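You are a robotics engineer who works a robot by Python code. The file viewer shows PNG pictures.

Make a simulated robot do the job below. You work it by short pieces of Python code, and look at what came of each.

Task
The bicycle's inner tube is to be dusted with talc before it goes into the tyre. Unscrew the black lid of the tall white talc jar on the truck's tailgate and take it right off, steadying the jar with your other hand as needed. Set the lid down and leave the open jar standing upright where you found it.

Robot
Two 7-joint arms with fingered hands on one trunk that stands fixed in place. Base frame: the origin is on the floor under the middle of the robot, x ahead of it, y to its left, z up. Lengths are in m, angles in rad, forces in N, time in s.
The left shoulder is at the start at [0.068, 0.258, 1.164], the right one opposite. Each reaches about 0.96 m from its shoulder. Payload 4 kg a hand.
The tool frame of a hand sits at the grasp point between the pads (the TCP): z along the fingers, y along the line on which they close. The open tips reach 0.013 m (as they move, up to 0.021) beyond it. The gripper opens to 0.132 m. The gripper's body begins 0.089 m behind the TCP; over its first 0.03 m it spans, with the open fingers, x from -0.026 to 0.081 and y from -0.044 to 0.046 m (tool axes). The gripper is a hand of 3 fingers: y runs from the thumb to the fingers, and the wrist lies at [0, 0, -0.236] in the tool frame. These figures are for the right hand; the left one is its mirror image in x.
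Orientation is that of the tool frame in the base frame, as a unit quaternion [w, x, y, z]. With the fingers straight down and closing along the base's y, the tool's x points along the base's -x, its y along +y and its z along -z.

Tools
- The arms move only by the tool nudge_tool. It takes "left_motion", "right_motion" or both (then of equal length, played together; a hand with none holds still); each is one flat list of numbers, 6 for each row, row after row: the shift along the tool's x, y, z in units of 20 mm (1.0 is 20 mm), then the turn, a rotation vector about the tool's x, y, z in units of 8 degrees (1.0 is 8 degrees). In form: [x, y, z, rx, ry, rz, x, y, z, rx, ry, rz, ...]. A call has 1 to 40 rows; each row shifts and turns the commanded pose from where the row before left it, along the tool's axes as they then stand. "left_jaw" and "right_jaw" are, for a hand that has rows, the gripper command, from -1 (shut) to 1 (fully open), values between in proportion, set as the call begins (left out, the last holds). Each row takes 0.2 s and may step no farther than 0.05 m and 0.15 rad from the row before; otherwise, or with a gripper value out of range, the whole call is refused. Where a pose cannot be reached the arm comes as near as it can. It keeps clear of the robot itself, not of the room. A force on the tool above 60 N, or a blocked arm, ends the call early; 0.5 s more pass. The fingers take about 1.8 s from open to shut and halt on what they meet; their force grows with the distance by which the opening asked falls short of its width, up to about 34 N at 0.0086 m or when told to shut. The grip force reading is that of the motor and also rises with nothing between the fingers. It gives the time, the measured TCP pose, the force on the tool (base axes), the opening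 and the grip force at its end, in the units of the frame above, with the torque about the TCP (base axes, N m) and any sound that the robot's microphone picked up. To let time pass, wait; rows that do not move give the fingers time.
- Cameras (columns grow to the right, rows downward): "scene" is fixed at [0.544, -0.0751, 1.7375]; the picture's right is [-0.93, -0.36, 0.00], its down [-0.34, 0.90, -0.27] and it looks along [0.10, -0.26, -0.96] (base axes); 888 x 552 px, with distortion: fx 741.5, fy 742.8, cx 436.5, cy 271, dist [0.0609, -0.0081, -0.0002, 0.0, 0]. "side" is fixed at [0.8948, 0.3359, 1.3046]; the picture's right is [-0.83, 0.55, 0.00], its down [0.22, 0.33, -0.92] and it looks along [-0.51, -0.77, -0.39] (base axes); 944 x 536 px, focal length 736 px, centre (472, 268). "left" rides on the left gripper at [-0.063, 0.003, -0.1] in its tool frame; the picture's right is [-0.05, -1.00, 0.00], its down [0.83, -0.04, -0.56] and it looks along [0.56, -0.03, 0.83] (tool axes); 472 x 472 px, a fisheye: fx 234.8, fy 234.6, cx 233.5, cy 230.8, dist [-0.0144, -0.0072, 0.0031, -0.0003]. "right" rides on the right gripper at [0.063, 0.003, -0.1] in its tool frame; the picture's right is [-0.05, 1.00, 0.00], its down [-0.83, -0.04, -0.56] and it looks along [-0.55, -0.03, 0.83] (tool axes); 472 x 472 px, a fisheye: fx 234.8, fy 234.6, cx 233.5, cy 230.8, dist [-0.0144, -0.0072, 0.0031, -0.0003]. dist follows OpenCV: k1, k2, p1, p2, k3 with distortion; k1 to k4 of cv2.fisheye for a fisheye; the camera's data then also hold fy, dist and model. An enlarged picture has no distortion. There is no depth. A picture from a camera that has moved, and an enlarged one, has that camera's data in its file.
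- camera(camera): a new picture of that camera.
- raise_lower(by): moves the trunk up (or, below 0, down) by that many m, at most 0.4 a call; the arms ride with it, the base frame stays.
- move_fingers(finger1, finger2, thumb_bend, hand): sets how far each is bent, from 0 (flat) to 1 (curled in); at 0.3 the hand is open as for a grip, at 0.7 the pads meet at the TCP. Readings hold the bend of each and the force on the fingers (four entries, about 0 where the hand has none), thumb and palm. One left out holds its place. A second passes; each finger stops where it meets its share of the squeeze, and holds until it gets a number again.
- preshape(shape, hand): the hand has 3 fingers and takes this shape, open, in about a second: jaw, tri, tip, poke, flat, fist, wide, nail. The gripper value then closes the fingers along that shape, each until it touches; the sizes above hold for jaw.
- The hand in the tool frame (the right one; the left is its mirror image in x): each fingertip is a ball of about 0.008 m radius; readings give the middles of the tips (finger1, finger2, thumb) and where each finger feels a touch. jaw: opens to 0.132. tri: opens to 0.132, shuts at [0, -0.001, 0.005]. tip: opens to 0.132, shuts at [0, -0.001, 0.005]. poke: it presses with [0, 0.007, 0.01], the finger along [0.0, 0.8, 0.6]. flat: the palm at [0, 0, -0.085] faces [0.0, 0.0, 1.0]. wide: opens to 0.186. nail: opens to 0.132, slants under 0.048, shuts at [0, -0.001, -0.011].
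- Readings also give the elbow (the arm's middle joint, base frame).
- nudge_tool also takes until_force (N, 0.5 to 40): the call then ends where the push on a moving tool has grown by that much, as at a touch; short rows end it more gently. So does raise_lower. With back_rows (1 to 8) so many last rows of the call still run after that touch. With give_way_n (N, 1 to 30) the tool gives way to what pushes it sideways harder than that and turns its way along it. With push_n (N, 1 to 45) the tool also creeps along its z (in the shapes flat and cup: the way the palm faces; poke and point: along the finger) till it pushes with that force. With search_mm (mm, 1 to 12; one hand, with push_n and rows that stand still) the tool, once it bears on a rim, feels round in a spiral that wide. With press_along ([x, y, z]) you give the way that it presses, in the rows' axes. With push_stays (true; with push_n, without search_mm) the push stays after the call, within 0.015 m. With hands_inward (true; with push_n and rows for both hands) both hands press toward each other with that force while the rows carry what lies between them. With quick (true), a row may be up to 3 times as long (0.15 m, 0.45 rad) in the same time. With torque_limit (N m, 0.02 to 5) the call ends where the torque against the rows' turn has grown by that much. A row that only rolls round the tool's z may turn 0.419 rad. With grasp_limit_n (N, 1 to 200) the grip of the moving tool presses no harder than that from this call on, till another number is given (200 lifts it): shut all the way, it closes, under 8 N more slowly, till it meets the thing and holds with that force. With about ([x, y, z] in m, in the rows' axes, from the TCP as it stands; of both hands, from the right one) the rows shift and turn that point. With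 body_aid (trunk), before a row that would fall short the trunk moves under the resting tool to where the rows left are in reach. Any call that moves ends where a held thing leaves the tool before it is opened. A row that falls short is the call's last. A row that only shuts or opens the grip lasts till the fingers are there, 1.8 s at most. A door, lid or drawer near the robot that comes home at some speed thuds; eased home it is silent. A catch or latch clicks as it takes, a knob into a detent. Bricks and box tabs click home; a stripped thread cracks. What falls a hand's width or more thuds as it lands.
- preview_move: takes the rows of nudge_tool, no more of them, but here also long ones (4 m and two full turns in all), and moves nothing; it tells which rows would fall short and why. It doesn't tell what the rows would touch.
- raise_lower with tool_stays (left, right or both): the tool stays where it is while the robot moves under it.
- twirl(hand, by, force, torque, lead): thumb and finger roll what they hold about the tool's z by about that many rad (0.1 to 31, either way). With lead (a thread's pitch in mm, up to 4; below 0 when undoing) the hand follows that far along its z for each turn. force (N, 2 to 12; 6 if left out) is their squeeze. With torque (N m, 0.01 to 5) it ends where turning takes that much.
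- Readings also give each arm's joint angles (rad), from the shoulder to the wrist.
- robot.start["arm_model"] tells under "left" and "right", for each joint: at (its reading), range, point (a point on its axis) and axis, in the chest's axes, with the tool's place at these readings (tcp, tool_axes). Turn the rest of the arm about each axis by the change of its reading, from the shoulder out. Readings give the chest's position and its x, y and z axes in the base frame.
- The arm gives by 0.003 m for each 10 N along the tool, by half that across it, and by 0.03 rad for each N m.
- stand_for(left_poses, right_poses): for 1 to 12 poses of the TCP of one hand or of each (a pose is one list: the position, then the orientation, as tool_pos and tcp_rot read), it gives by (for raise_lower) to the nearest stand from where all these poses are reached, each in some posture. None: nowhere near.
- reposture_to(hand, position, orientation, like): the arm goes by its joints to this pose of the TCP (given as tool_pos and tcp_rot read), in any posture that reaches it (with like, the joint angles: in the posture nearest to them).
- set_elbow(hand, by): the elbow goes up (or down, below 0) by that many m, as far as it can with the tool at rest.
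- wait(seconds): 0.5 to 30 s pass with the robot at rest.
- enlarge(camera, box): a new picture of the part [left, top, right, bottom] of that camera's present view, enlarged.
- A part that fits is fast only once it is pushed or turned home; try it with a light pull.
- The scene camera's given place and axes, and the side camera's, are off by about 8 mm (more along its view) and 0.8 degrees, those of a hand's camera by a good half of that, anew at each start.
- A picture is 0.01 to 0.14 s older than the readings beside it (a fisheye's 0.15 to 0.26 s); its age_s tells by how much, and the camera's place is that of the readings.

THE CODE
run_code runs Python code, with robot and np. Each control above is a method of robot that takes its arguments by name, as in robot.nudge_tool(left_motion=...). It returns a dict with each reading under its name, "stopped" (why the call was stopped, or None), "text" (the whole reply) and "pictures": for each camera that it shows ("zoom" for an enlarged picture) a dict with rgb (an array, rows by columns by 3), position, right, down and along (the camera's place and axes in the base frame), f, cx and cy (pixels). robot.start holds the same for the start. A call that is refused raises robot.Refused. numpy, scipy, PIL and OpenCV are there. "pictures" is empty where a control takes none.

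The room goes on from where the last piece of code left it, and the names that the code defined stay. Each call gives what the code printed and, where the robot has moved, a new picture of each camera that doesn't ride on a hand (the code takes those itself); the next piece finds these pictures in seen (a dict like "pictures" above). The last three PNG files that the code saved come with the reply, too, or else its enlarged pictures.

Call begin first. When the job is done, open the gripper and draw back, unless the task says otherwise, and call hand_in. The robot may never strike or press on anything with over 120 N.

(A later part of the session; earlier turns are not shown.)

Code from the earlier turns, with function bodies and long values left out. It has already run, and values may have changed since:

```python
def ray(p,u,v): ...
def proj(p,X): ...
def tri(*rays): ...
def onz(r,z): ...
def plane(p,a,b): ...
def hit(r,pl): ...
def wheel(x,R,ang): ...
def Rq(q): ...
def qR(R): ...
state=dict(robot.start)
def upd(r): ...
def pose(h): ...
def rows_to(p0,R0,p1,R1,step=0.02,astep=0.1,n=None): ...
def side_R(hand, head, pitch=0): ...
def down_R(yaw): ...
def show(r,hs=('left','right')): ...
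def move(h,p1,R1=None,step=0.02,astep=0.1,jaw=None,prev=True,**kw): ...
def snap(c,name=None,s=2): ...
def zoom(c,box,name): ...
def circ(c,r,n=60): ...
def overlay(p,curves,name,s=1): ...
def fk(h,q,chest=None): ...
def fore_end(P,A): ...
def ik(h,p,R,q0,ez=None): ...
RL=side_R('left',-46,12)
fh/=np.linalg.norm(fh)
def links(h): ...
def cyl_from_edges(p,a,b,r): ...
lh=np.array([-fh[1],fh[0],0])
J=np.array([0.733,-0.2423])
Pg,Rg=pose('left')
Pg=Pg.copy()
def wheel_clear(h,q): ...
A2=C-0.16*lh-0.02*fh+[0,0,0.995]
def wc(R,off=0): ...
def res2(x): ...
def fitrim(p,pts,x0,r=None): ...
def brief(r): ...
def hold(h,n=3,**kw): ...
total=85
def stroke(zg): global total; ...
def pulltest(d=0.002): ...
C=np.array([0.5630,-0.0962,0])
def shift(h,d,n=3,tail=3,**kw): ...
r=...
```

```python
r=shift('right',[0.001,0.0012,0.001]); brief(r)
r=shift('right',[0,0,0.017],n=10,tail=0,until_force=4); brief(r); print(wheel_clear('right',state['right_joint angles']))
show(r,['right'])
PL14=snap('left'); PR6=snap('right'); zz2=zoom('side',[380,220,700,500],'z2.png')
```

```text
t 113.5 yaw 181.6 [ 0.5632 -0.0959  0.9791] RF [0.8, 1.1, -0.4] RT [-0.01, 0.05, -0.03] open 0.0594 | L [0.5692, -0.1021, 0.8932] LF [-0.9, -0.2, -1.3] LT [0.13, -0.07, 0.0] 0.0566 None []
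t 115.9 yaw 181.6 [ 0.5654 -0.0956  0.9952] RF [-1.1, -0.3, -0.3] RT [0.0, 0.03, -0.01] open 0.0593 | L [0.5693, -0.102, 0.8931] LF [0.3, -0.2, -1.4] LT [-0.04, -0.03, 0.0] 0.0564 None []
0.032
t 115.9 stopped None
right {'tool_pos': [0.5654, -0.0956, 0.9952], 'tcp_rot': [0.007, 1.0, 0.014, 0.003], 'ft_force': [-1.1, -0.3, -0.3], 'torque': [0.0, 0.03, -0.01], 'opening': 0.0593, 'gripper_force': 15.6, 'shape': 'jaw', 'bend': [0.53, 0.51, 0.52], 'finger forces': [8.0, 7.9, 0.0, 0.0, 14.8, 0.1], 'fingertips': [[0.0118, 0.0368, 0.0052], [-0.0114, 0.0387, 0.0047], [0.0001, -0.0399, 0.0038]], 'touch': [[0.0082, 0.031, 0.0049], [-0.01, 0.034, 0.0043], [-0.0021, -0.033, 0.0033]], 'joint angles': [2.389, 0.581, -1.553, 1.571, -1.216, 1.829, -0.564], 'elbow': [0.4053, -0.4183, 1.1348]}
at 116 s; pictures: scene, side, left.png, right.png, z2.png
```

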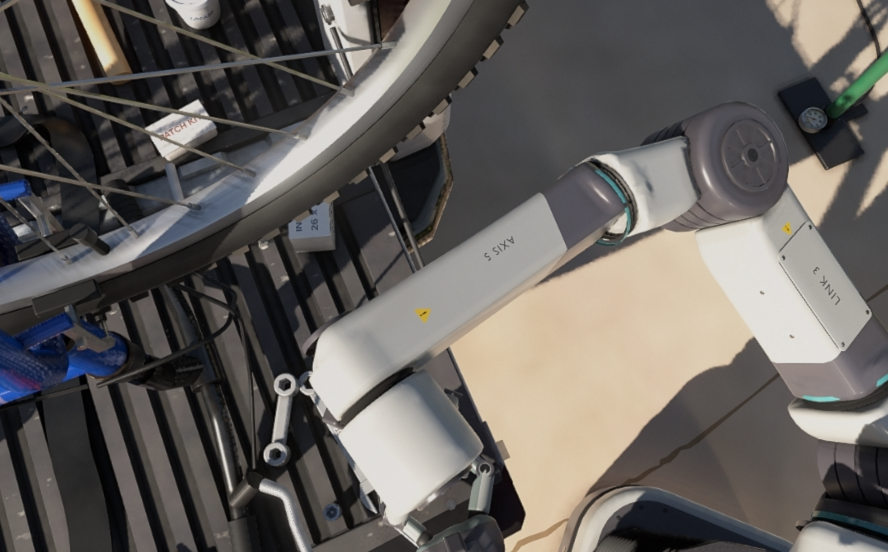

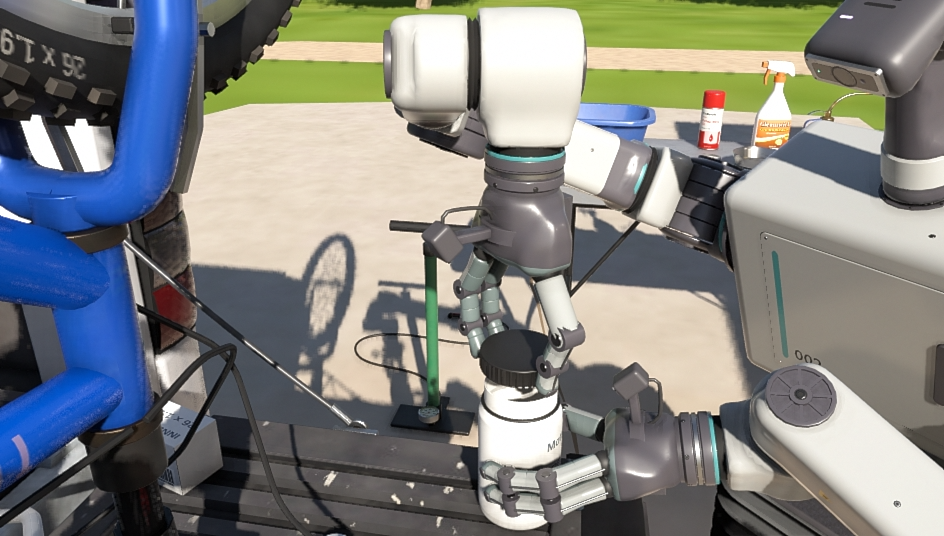

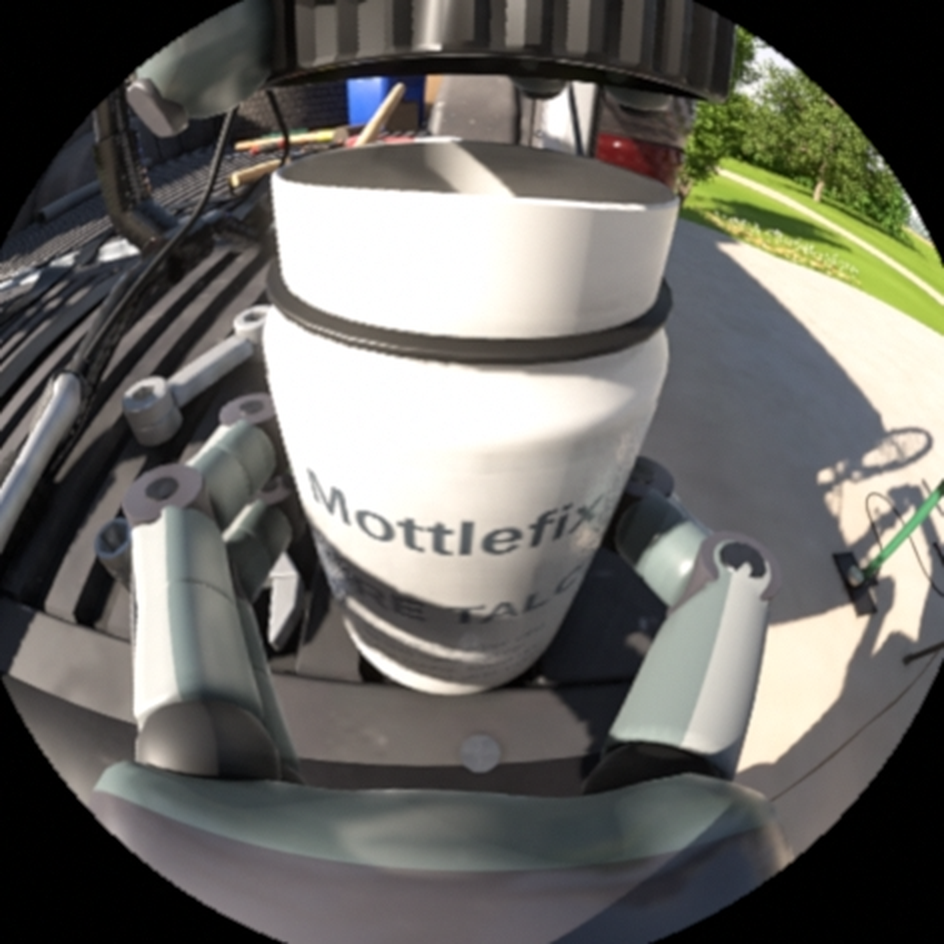

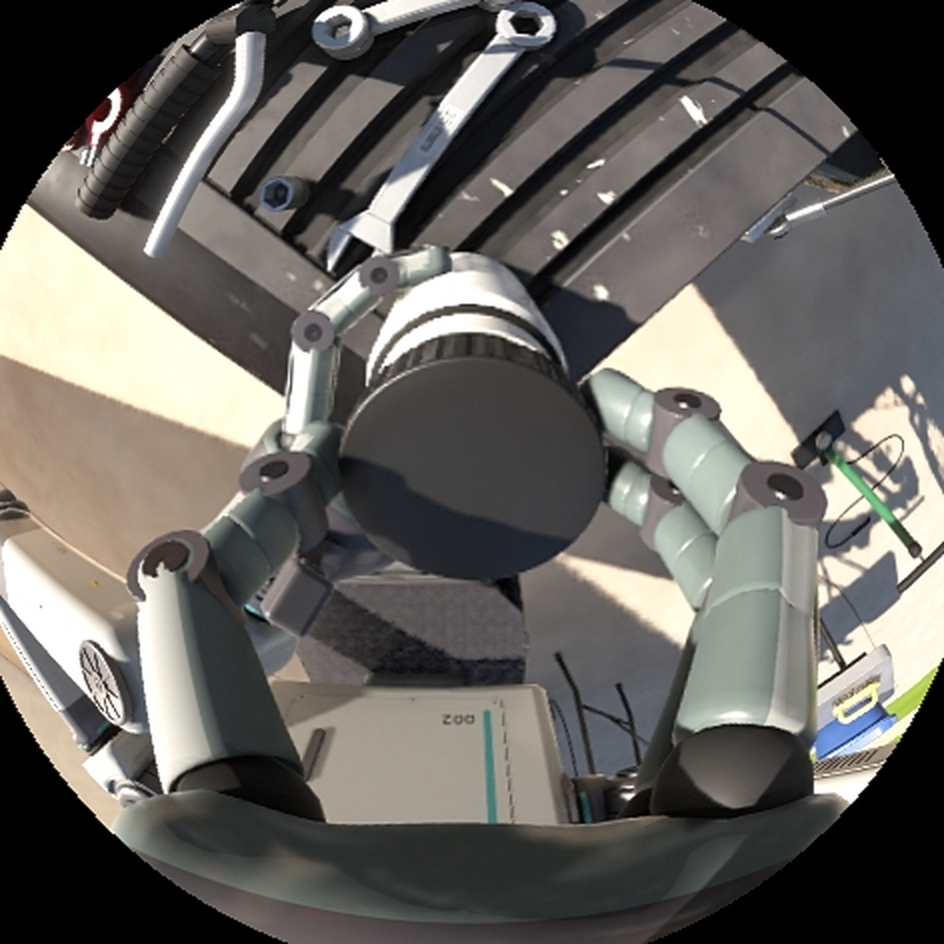

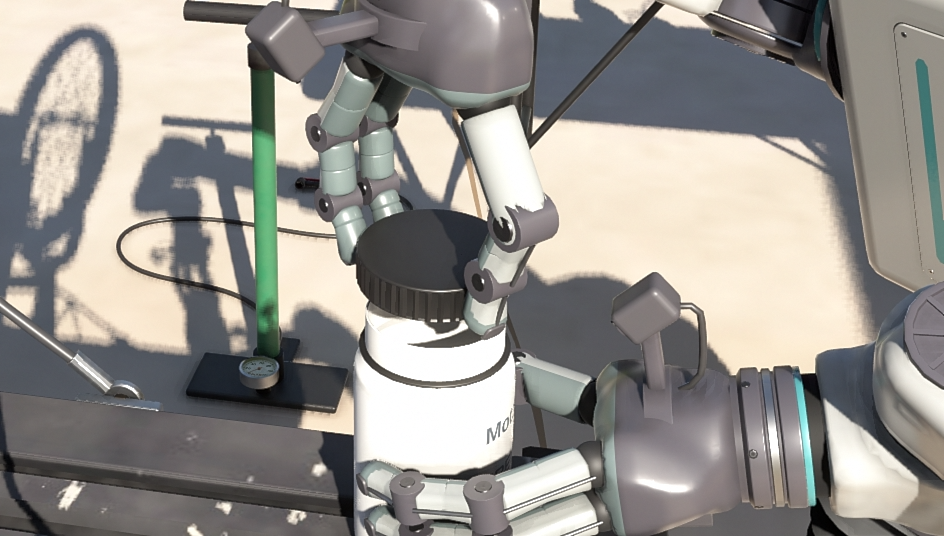

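```python
r=move('right',C+[0,0,0.998],down_R(134),astep=0.08,until_force=4)
r=move('right',A2+[0,0,0.003],down_R(134),step=0.01,until_force=4); show(r)
PL15=snap('left')
zz1=zoom('scene',[340,380,520,552],'z1.png'); zz2=zoom('side',[420,320,680,536],'z2.png')
```

```text
right at [ 0.5612 -0.0952  0.9999] err [-0.0018  0.001   0.0019] ang 0.0082 F [-0.2, 0.6, -0.7] stop None elbow [0.3971, -0.4221, 1.1507] q [2.445, 0.59, -1.635, 1.578, -1.161, 1.78, 0.25]
right at [ 0.4354 -0.1932  0.9982] err [ 0.0006 -0.0006  0.0002] ang 0.007 F [0.3, 0.2, -0.4] stop None elbow [0.3084, -0.5297, 1.1223] q [2.524, 1.004, -1.564, 2.047, -1.063, 1.848, 0.349]
t 125.5 stopped None
left {'tool_pos': [0.568, -0.1022, 0.8927], 'tcp_rot': [0.584, 0.302, 0.714, -0.241], 'ft_force': [0.6, 0.0, -0.4], 'torque': [-0.02, -0.03, 0.01], 'opening': 0.0564, 'gripper_force': 34.0, 'shape': 'jaw', 'bend': [0.54, 0.53, 0.51], 'finger forces': [16.7, 16.6, 0.0, 0.0, 32.6, 0.0], 'fingertips': [[-0.0124, 0.0344, 0.0052], [0.0111, 0.0363, 0.0052], [0.0002, -0.0379, 0.0031]], 'touch': [[-0.0112, 0.0294, 0.003], [0.0119, 0.0315, 0.0042], [-0.0006, -0.0345, -0.0007]], 'joint angles': [1.48, 0.634, -1.173, 2.302, -2.82, 0.916, -0.609], 'elbow': [0.3985, 0.432, 0.8847]}
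right {'tool_pos': [0.4354, -0.1932, 0.9982], 'tcp_rot': [0.0, 0.921, -0.389, -0.003], 'ft_force': [0.3, 0.2, -0.4], 'torque': [0.01, 0.02, -0.02], 'opening': 0.0592, 'gripper_force': 15.8, 'shape': 'jaw', 'bend': [0.53, 0.51, 0.52], 'finger forces': [8.3, 7.4, 0.0, 0.1, 14.0, 0.0], 'fingertips': [[0.0118, 0.0368, 0.0052], [-0.0117, 0.0405, 0.0051], [0.0, -0.0379, 0.004]], 'touch': [[0.0082, 0.0321, 0.0049], [-0.0102, 0.0342, 0.0052], [-0.002, -0.032, 0.0039]], 'joint angles': [2.524, 1.004, -1.564, 2.047, -1.063, 1.848, 0.349], 'elbow': [0.3084, -0.5297, 1.1223]}
at 126 s; pictures: scene, side, left.png, z1.png, z2.png
```

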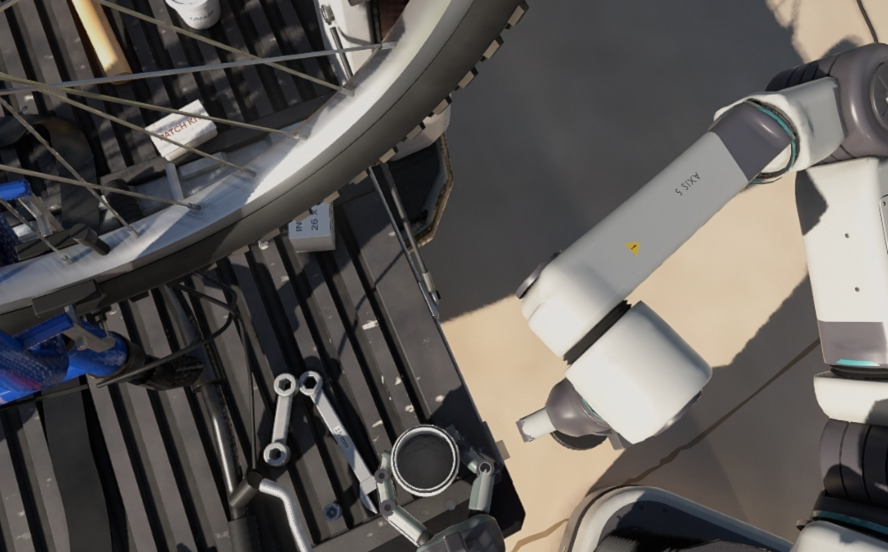

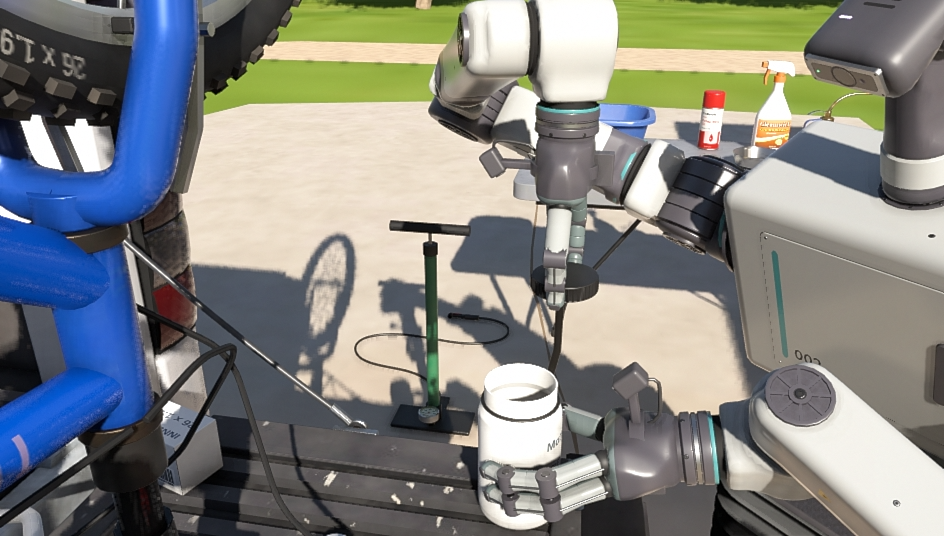

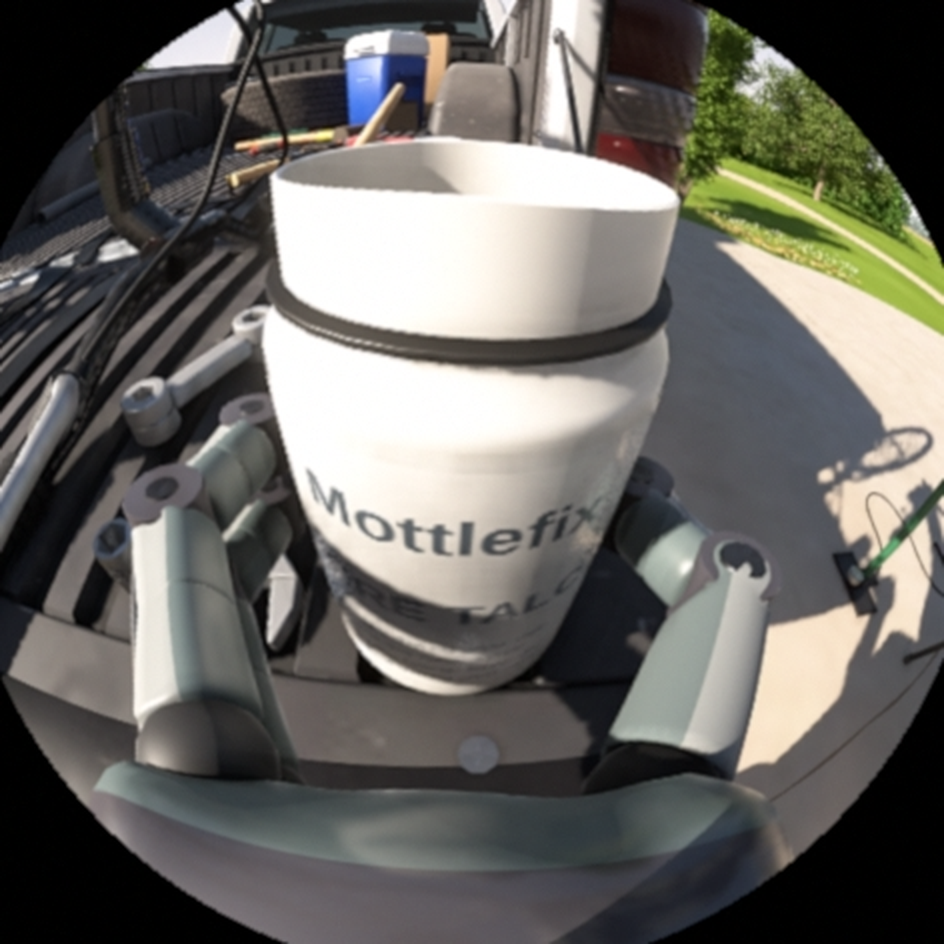

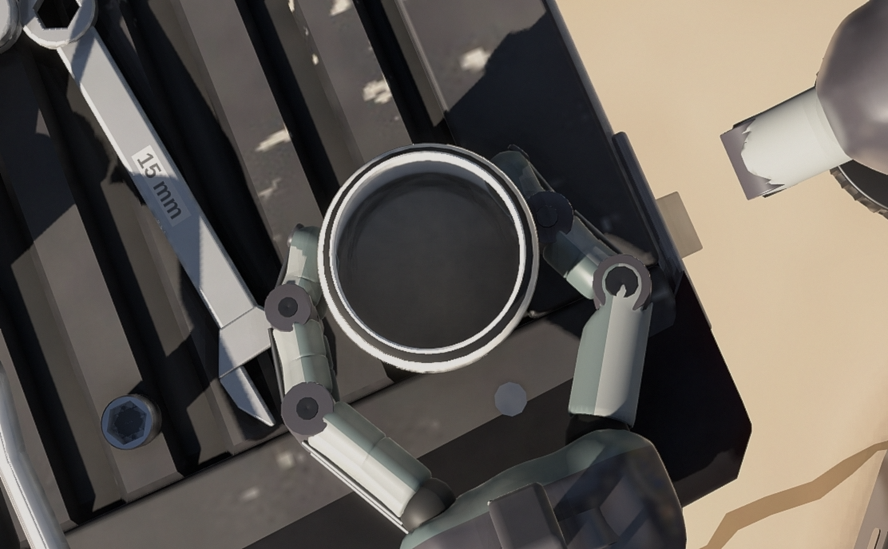

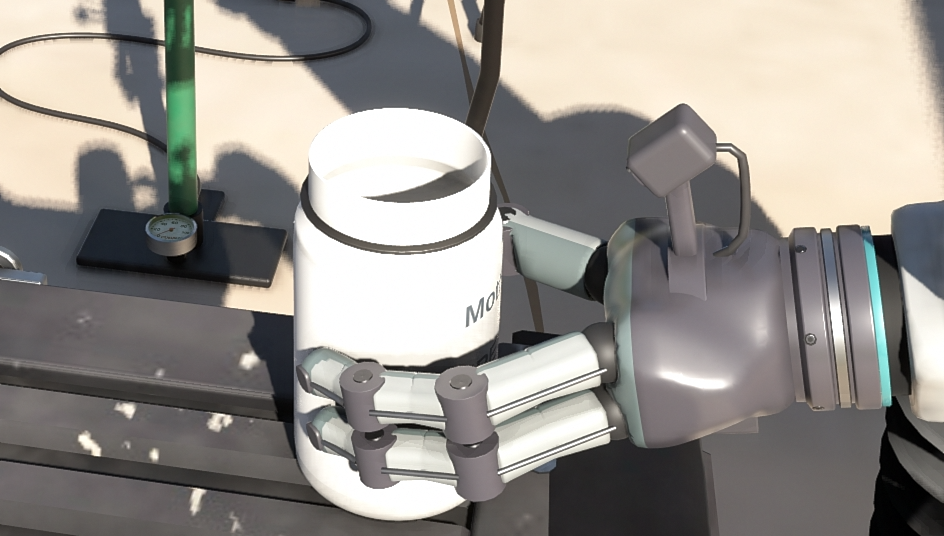

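```python
r=hold('left',3,left_jaw=-1,grasp_limit_n=20); show(r,['left'])
p,R=pose('left')
r=move('left',p+[0,0,0.018],Rg,step=0.004); show(r,['left'])
Pt=Pg+0.004*fh
r=move('left',Pt-0.11*fh-0.011*lh+[0,0,0.018],Rg,step=0.008,until_force=5); links('left')
PL16=snap('left','left0.png')
r=move('left',Pt+[0,0,0.015],Rg,step=0.007,until_force=5); links('left'); show(r,['left'])
PL17=snap('left')
zz1=zoom('scene',[240,170,440,370],'z1.png'); zz2=zoom('side',[150,320,390,536],'z2.png')
```

```text
t 126.6 stopped None
left {'tool_pos': [0.568, -0.1022, 0.8928], 'tcp_rot': [0.584, 0.302, 0.714, -0.241], 'ft_force': [-0.2, 1.4, -1.3], 'mean force': [0.14, -0.1, -1.78], 'torque': [-0.02, 0.01, 0.03], 'opening': 0.0573, 'gripper_force': 20.3, 'shape': 'jaw', 'bend': [0.54, 0.53, 0.52], 'finger forces': [9.9, 10.9, 0.0, 0.0, 20.0, 0.0], 'fingertips': [[-0.0124, 0.0344, 0.0052], [0.0111, 0.0363, 0.0052], [0.0002, -0.0388, 0.0041]], 'touch': [[-0.011, 0.0298, 0.0018], [0.0121, 0.0312, 0.0029], [0.0006, -0.0356, -0.0036]], 'joint angles': [1.48, 0.634, -1.173, 2.302, -2.82, 0.916, -0.609], 'elbow': [0.3985, 0.432, 0.8847]}
left at [ 0.568  -0.1018  0.9101] err [ 0.      0.0004 -0.0007] ang 0.0028 F [-0.1, -0.4, -2.1] stop None elbow [0.4006, 0.4389, 0.896] q [1.517, 0.632, -1.15, 2.3, -2.758, 0.927, -0.627]
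t 127.9 stopped None
left {'tool_pos': [0.568, -0.1018, 0.9101], 'tcp_rot': [0.582, 0.305, 0.713, -0.244], 'ft_force': [-0.1, -0.4, -2.1], 'torque': [-0.02, 0.0, -0.03], 'opening': 0.0573, 'gripper_force': 20.5, 'shape': 'jaw', 'bend': [0.54, 0.53, 0.52], 'finger forces': [9.9, 10.6, 0.0, 0.0, 19.8, 0.0], 'fingertips': [[-0.0124, 0.0344, 0.0052], [0.0111, 0.0363, 0.0052], [0.0002, -0.0388, 0.0041]], 'touch': [[-0.0103, 0.0298, 0.0029], [0.0123, 0.0306, 0.0026], [0.0, -0.0352, -0.0031]], 'joint angles': [1.517, 0.632, -1.15, 2.3, -2.758, 0.927, -0.627], 'elbow': [0.4006, 0.4389, 0.896]}
left at [ 0.6555 -0.1777  0.9104] err [ 0.0001 -0.0012 -0.0001] ang 0.0035 F [0.7, -0.5, -1.3] stop None elbow [0.4403, 0.3589, 0.9008] q [1.585, 0.382, -1.197, 1.906, -2.744, 0.801, -0.709]
left elb [0.442 0.358 0.903] fe [0.527 0.011 1.012] wr [ 0.49  -0.011  0.963]
left at [ 0.7395 -0.2492  0.9094] err [-0.0002 -0.0012  0.0019] ang 0.004 F [0.9, -0.3, -2.2] stop None elbow [0.4638, 0.2747, 0.925] q [1.677, 0.141, -1.241, 1.456, -2.672, 0.616, -0.805]
left elb [0.465 0.277 0.926] fe [ 0.614 -0.056  1.007] wr [ 0.575 -0.082  0.962]
t 137.6 stopped None
left {'tool_pos': [0.7395, -0.2492, 0.9094], 'tcp_rot': [0.582, 0.305, 0.714, -0.243], 'ft_force': [0.9, -0.3, -2.2], 'torque': [-0.05, -0.02, -0.01], 'opening': 0.0573, 'gripper_force': 19.7, 'shape': 'jaw', 'bend': [0.54, 0.53, 0.52], 'finger forces': [9.6, 10.1, 0.1, 0.0, 18.9, 0.0], 'fingertips': [[-0.0124, 0.0344, 0.0052], [0.0111, 0.0363, 0.0052], [0.0002, -0.0388, 0.0041]], 'touch': [[-0.0111, 0.0301, 0.003], [0.0115, 0.0311, 0.0032], [-0.0004, -0.0353, -0.0029]], 'joint angles': [1.677, 0.141, -1.241, 1.456, -2.672, 0.616, -0.805], 'elbow': [0.4638, 0.2747, 0.925]}
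at 138 s; pictures: scene, side, left.png, z1.png, z2.png
```

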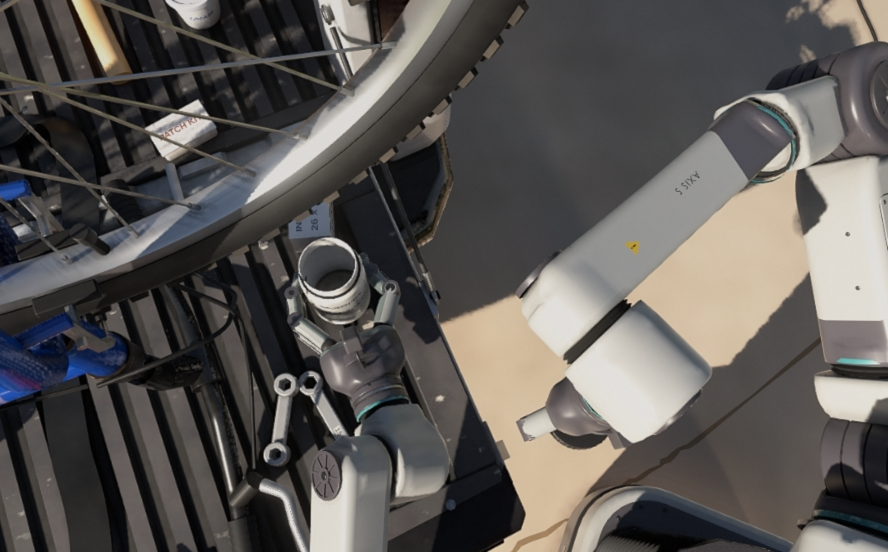

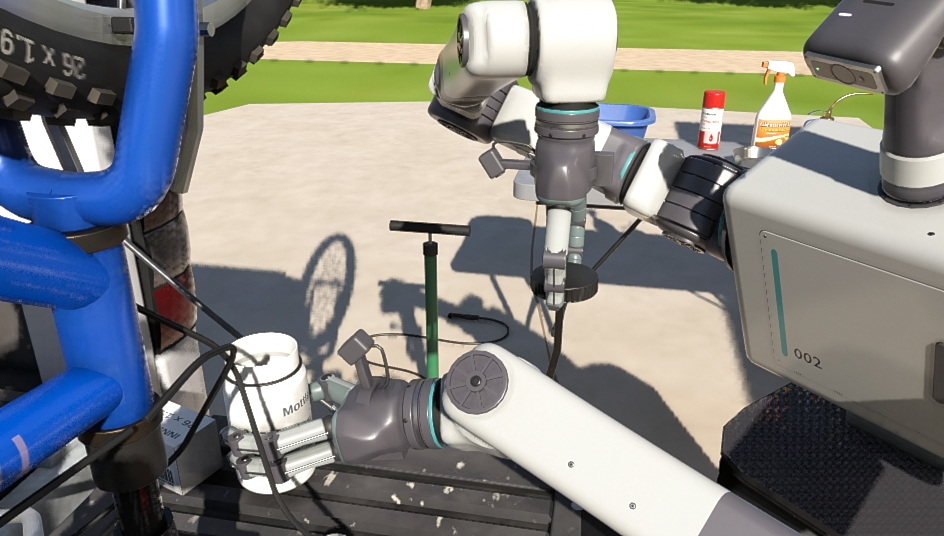

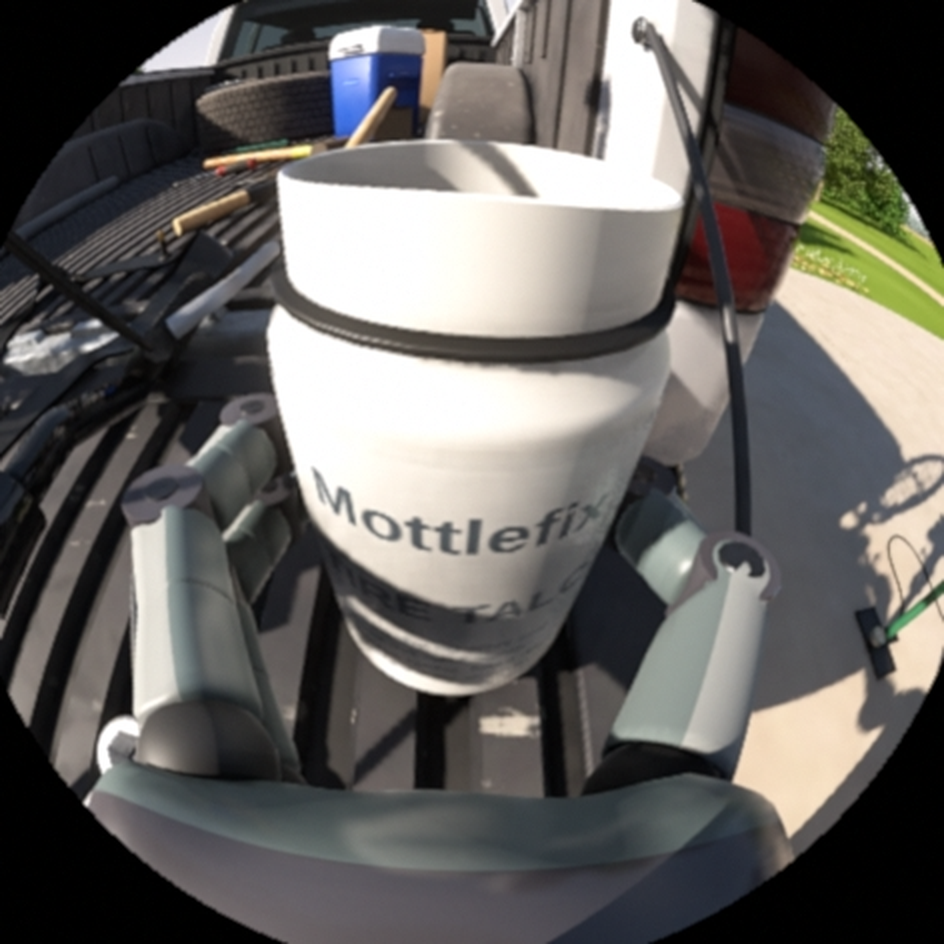

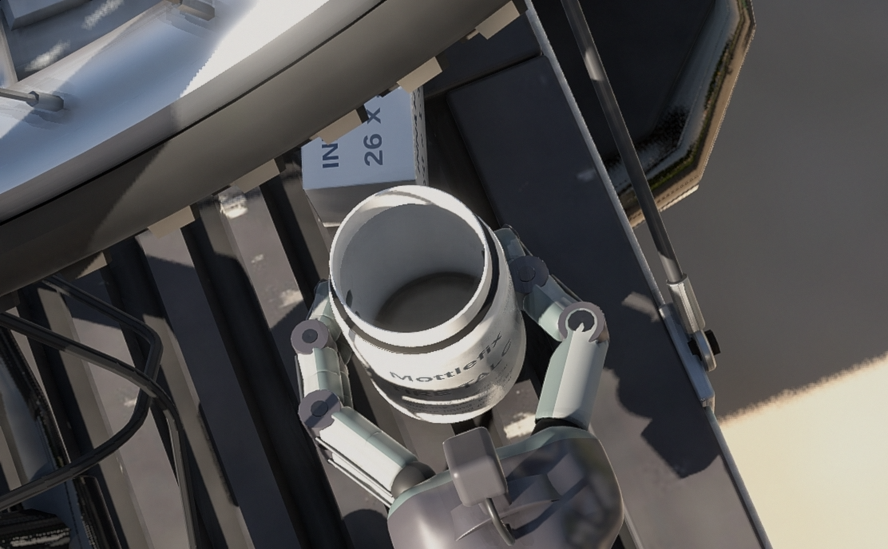

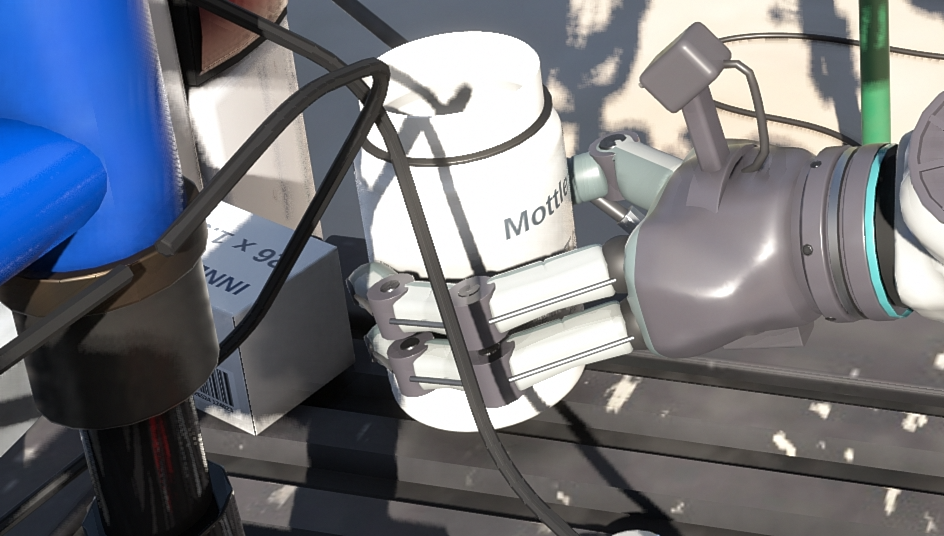

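```python
r=move('left',Pt+[0,0,0.006],Rg,step=0.003,until_force=3)
r=move('left',Pt+[0,0,-0.004],Rg,step=0.001,until_force=2.5)
r=hold('left',4); print(r['left_mean force'],r['left_tool_pos'])
if r['left_tool_pos'][2]<0.8955:
    r=hold('left',4,left_jaw=-1,grasp_limit_n=4); print(r['left_mean force'],r['left_gripper_force'])
    r=hold('left',4,left_jaw=0.2); print(r['left_mean force'],r['left_opening'])
    r=hold('left',3,left_jaw=0.68); show(r,['left'])
PL18=snap('left')
zz1=zoom('scene',[240,170,440,370],'z1.png'); zz2=zoom('side',[150,320,390,536],'z2.png')
```

```text
left at [ 0.7406 -0.2474  0.8984] err [ 0.0009  0.0006 -0.0001] ang 0.0072 F [-0.4, 0.4, -2.6] stop None elbow [0.459, 0.2787, 0.9152] q [1.649, 0.147, -1.239, 1.463, -2.705, 0.6, -0.794]
left at [ 0.7397 -0.2478  0.8926] err [0.     0.0002 0.0041] ang 0.0052 F [-0.1, -0.2, 0.8] stop stopped in row 8 (left hand): the force on the tool changed by as much as was asked; the commanded pose now lies on the row's line, as far along as the tool got elbow [0.4631, 0.2788, 0.9161] q [1.639, 0.147, -1.239, 1.461, -2.716, 0.597, -0.792]
[-0.31, -0.09, -0.36] [0.7401, -0.2476, 0.8927]
[-0.26, 0.12, -0.51] 4.7
[-0.1, -0.17, 0.04] 0.078
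t 146.4 stopped None
left {'tool_pos': [0.7401, -0.2475, 0.8928], 'tcp_rot': [0.584, 0.303, 0.712, -0.245], 'ft_force': [0.0, -0.3, 0.6], 'mean force': [-0.05, 0.0, 0.3], 'torque': [0.02, -0.01, -0.01], 'opening': 0.1088, 'gripper_force': 0.0, 'shape': 'jaw', 'bend': [0.37, 0.37, 0.37], 'finger forces': [0.1, 0.0, 0.0, 0.1, 0.0, 0.1], 'fingertips': [[-0.0116, 0.0626, 0.005], [0.0121, 0.0635, 0.0055], [0.0003, -0.0637, 0.0047]], 'joint angles': [1.639, 0.147, -1.239, 1.461, -2.714, 0.597, -0.792], 'elbow': [0.4631, 0.2788, 0.9161]}
at 146 s; pictures: scene, side, left.png, z1.png, z2.png
```

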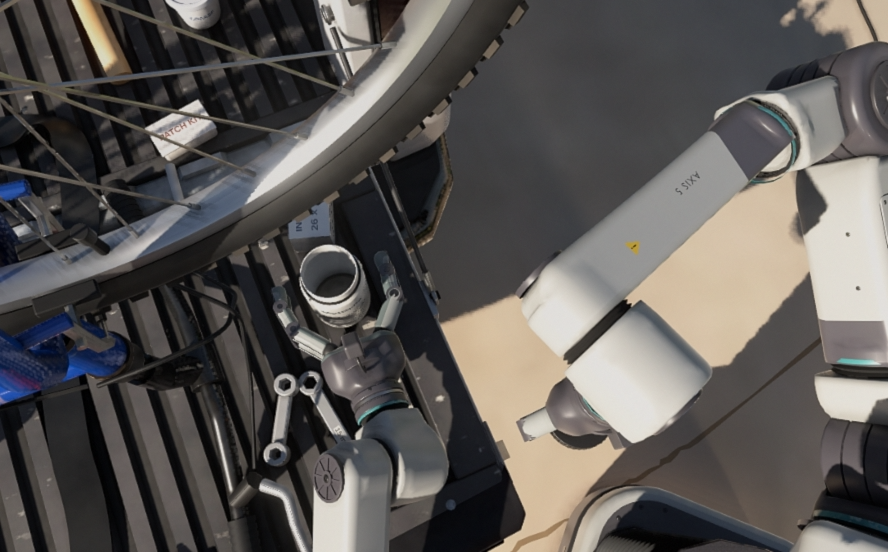

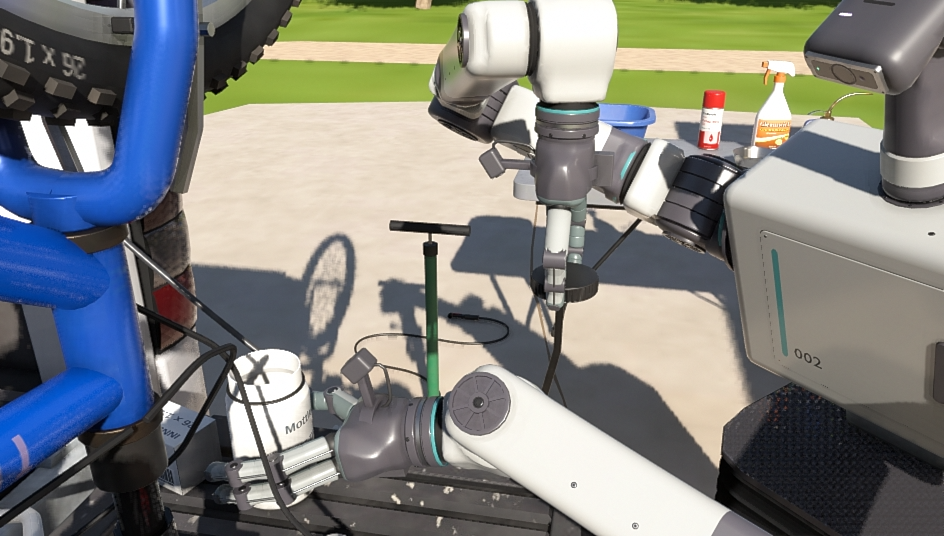

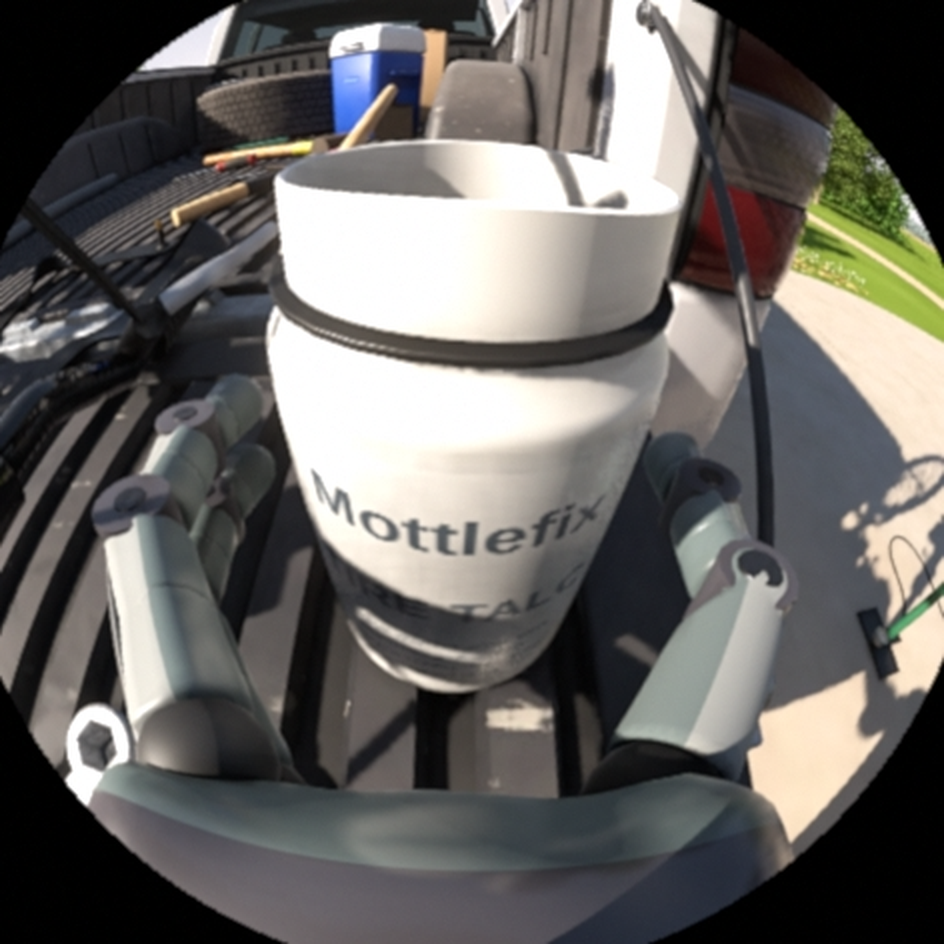

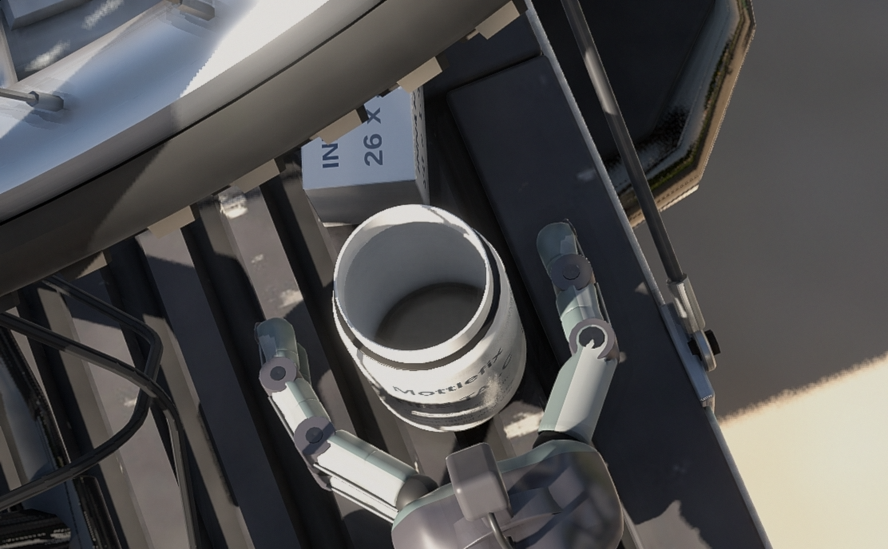

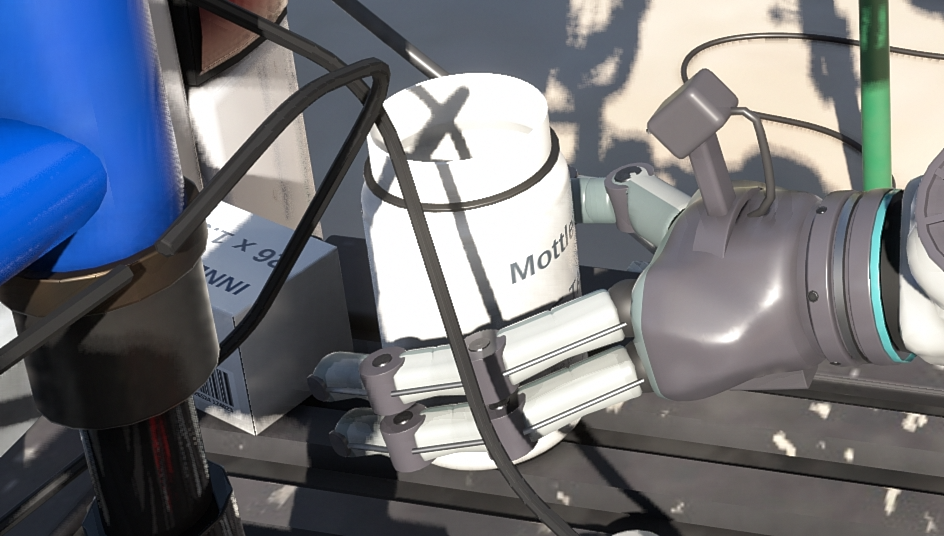

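```python
r=move('left',Pt-0.07*fh+[0,0,0.008],RL,step=0.007,until_force=4)
r=move('left',Pt-0.19*fh+[0,0,0.07],RL,step=0.012); links('left')
r=move('left',[0.59,0.11,1.04],RL,step=0.015); links('left')
show(r,['right'])
PL19=snap('left'); PR7=snap('right')
```

```text
left at [ 0.6899 -0.1961  0.902 ] err [-0.0012  0.0015  0.0015] ang 0.0026 F [0.8, -0.2, -0.2] stop None elbow [0.4484, 0.3351, 0.9024] q [1.593, 0.316, -1.204, 1.751, -2.716, 0.721, -0.759]
left at [ 0.6093 -0.1125  0.9629] err [ 0.0016 -0.0012  0.0004] ang 0.0023 F [-0.6, -0.2, 0.2] stop None elbow [0.4228, 0.4204, 0.9224] q [1.627, 0.572, -1.105, 2.149, -2.581, 0.901, -0.716]
left elb [0.421 0.419 0.927] fe [0.479 0.076 1.063] wr [0.441 0.054 1.015]
left at [0.5891 0.109  1.0367] err [-0.0009 -0.001  -0.0033] ang 0.0013 F [-0.4, 0.6, 0.4] stop None elbow [0.2344, 0.5843, 1.0003] q [1.651, 1.351, -0.962, 2.278, -1.676, 0.504, -1.316]
left elb [0.232 0.585 0.998] fe [0.47  0.319 1.106] wr [0.423 0.277 1.09 ]
t 156.7 stopped None
right {'tool_pos': [0.4348, -0.1921, 0.9976], 'tcp_rot': [0.001, 0.921, -0.389, -0.002], 'ft_force': [0.1, -0.4, 0.1], 'torque': [-0.02, -0.02, -0.02], 'opening': 0.059, 'gripper_force': 16.3, 'shape': 'jaw', 'bend': [0.53, 0.51, 0.52], 'finger forces': [8.3, 7.5, 0.1, 0.0, 14.3, 0.1], 'fingertips': [[0.0118, 0.0368, 0.0052], [-0.0113, 0.0397, 0.006], [0.0, -0.0379, 0.004]], 'touch': [[0.008, 0.0316, 0.0045], [-0.0094, 0.0344, 0.0056], [-0.0018, -0.0314, 0.0044]], 'joint angles': [2.515, 1.005, -1.569, 2.049, -1.068, 1.843, 0.346], 'elbow': [0.3055, -0.5284, 1.1214]}
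at 157 s; pictures: scene, side, left.png, right.png
```

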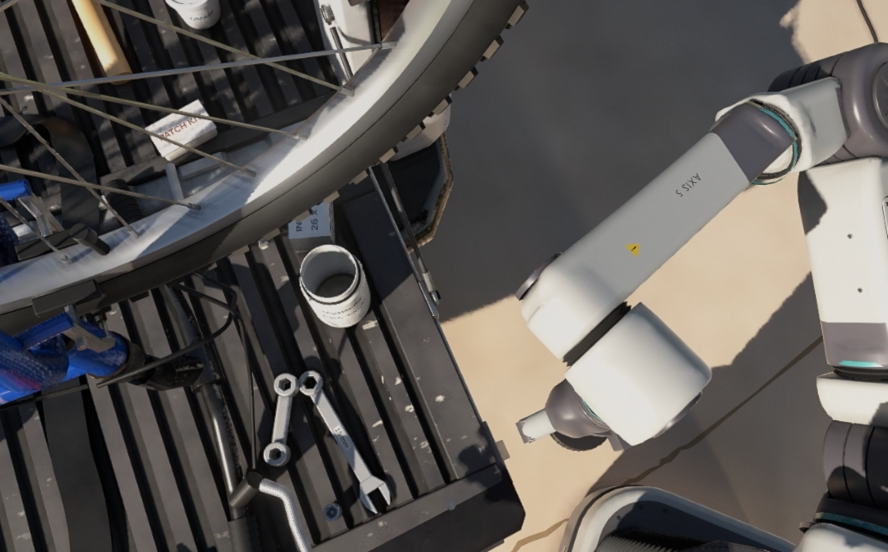

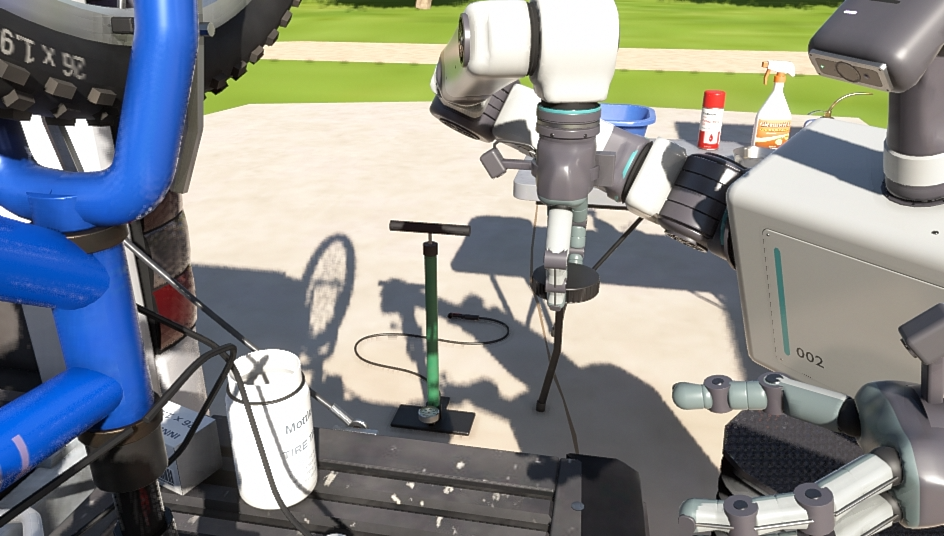

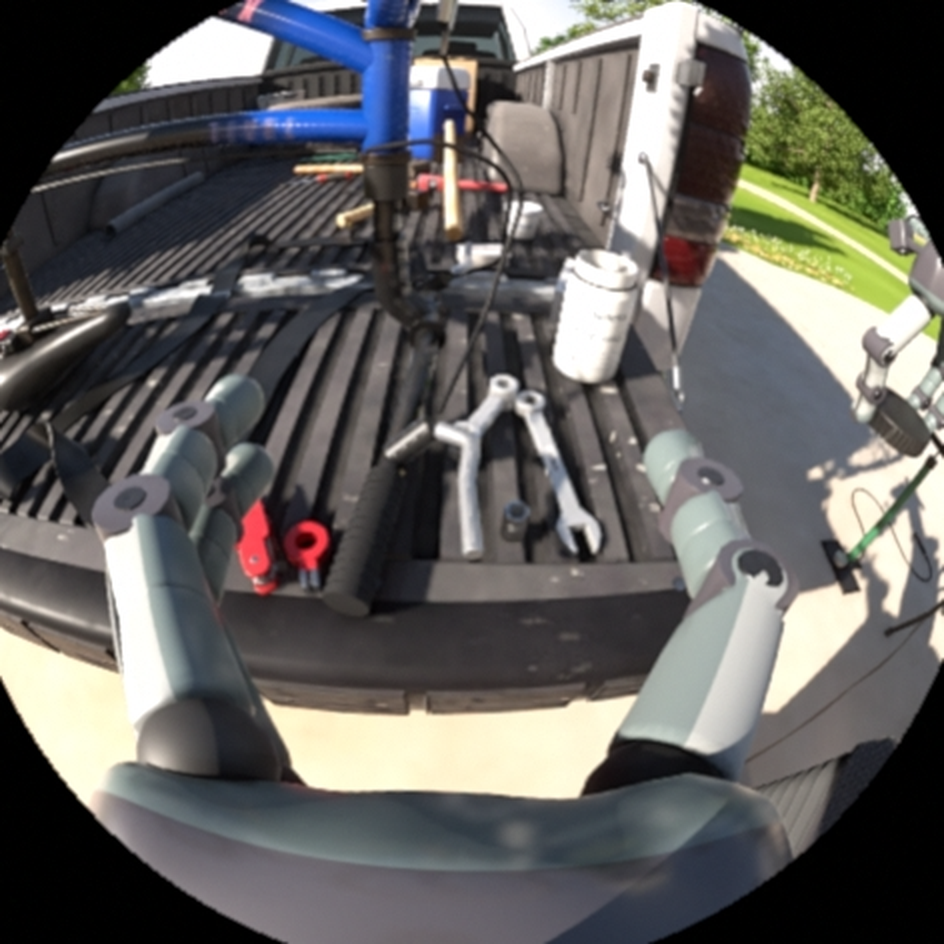

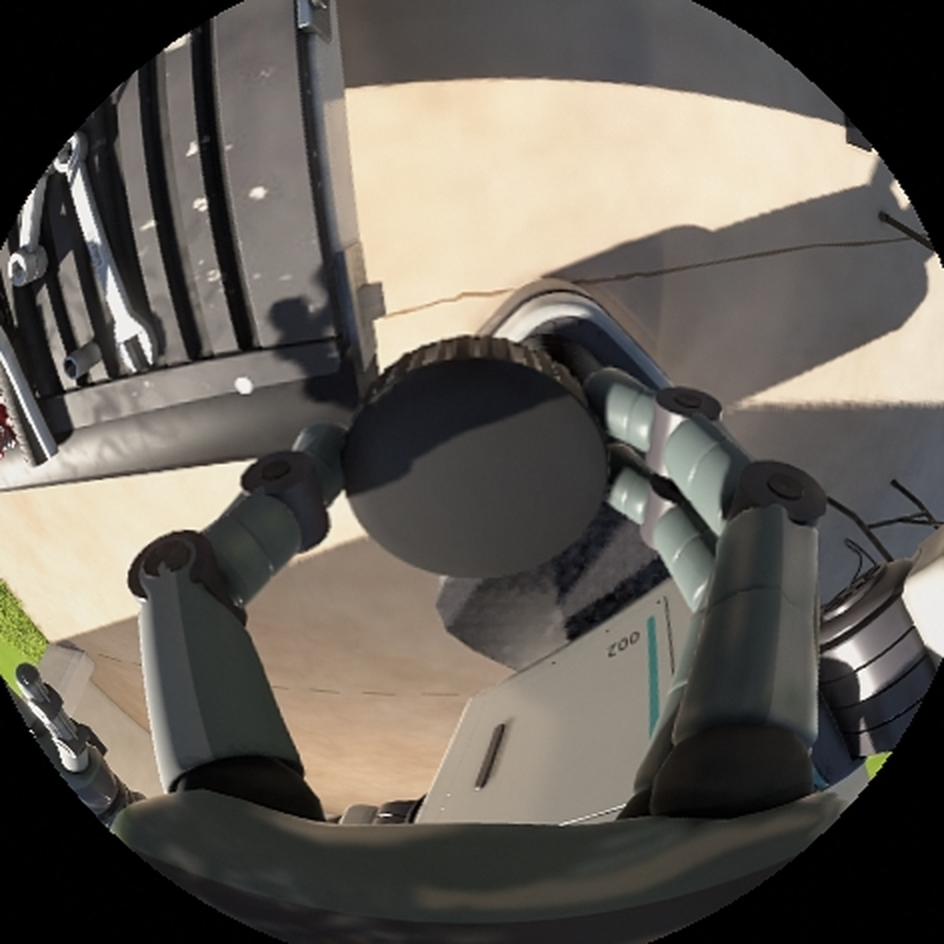

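```python
Lp=np.array([*J,0])-0.175*fh-0.022*lh; print(Lp)
r=move('right',[0.50,-0.165,0.94],down_R(134),step=0.012); print(wheel_clear('right',state['right_joint angles']))
r=move('right',Lp+[0,0,0.89],down_R(134),step=0.01,until_force=5); print(wheel_clear('right',state['right_joint angles']))
r=move('right',Lp+[0,0,0.866],down_R(134),step=0.004,until_force=3)
r=move('right',Lp+[0,0,0.844],down_R(134),step=0.001,until_force=2.5)
r=hold('right',4); show(r,['right'])
PR8=snap('right'); zz2=zoom('side',[380,380,600,536],'z2.png'); zl=zoom('left',[250,130,400,280],'zl.png')
```

```text
[ 0.5956 -0.1317  0.    ]
right at [ 0.501  -0.1654  0.9395] err [ 0.001  -0.0004 -0.0005] ang 0.0026 F [0.1, -1.0, -0.5] stop None elbow [0.3461, -0.5024, 1.1074] q [2.386, 0.894, -1.63, 1.936, -1.218, 1.728, 0.293]
0.078
right at [ 0.5952 -0.1327  0.8907] err [-0.0004 -0.001   0.0007] ang 0.0082 F [-0.2, -0.4, 0.3] stop None elbow [0.397, -0.4555, 1.0957] q [2.248, 0.702, -1.679, 1.642, -1.333, 1.639, 0.175]
0.065
right at [ 0.5958 -0.1324  0.8661] err [ 0.0002 -0.0007  0.0001] ang 0.0054 F [-0.3, -0.3, -0.9] stop None elbow [0.3983, -0.4546, 1.0878] q [2.215, 0.707, -1.691, 1.658, -1.363, 1.606, 0.173]
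right at [ 0.5967 -0.1334  0.8539] err [ 0.0011 -0.0017  0.0099] ang 0.0073 F [-0.3, -0.3, 2.2] stop stopped in row 15 (right hand): the force on the tool changed by as much as was asked; the commanded pose now lies on the row's line, as far along as the tool got elbow [0.4024, -0.4525, 1.0798] q [2.199, 0.702, -1.7, 1.663, -1.384, 1.592, 0.18]
t 170.5 stopped None
right {'tool_pos': [0.5967, -0.1334, 0.8539], 'tcp_rot': [0.003, 0.921, -0.389, 0.001], 'ft_force': [-0.9, -0.4, 1.3], 'mean force': [-0.06, -0.44, 1.33], 'torque': [-0.05, -0.02, 0.03], 'opening': 0.059, 'gripper_force': 16.2, 'shape': 'jaw', 'bend': [0.53, 0.51, 0.52], 'finger forces': [9.1, 8.0, 0.0, 0.1, 14.9, 0.0], 'fingertips': [[0.0118, 0.0368, 0.0052], [-0.0126, 0.0384, 0.0047], [0.0, -0.0388, 0.0041]], 'touch': [[0.0078, 0.0315, 0.0066], [-0.0102, 0.0346, 0.0048], [-0.0022, -0.0328, 0.0037]], 'joint angles': [2.199, 0.702, -1.7, 1.663, -1.384, 1.592, 0.18], 'elbow': [0.4024, -0.4525, 1.0798]}
at 171 s; pictures: scene, side, right.png, z2.png, zl.png
```

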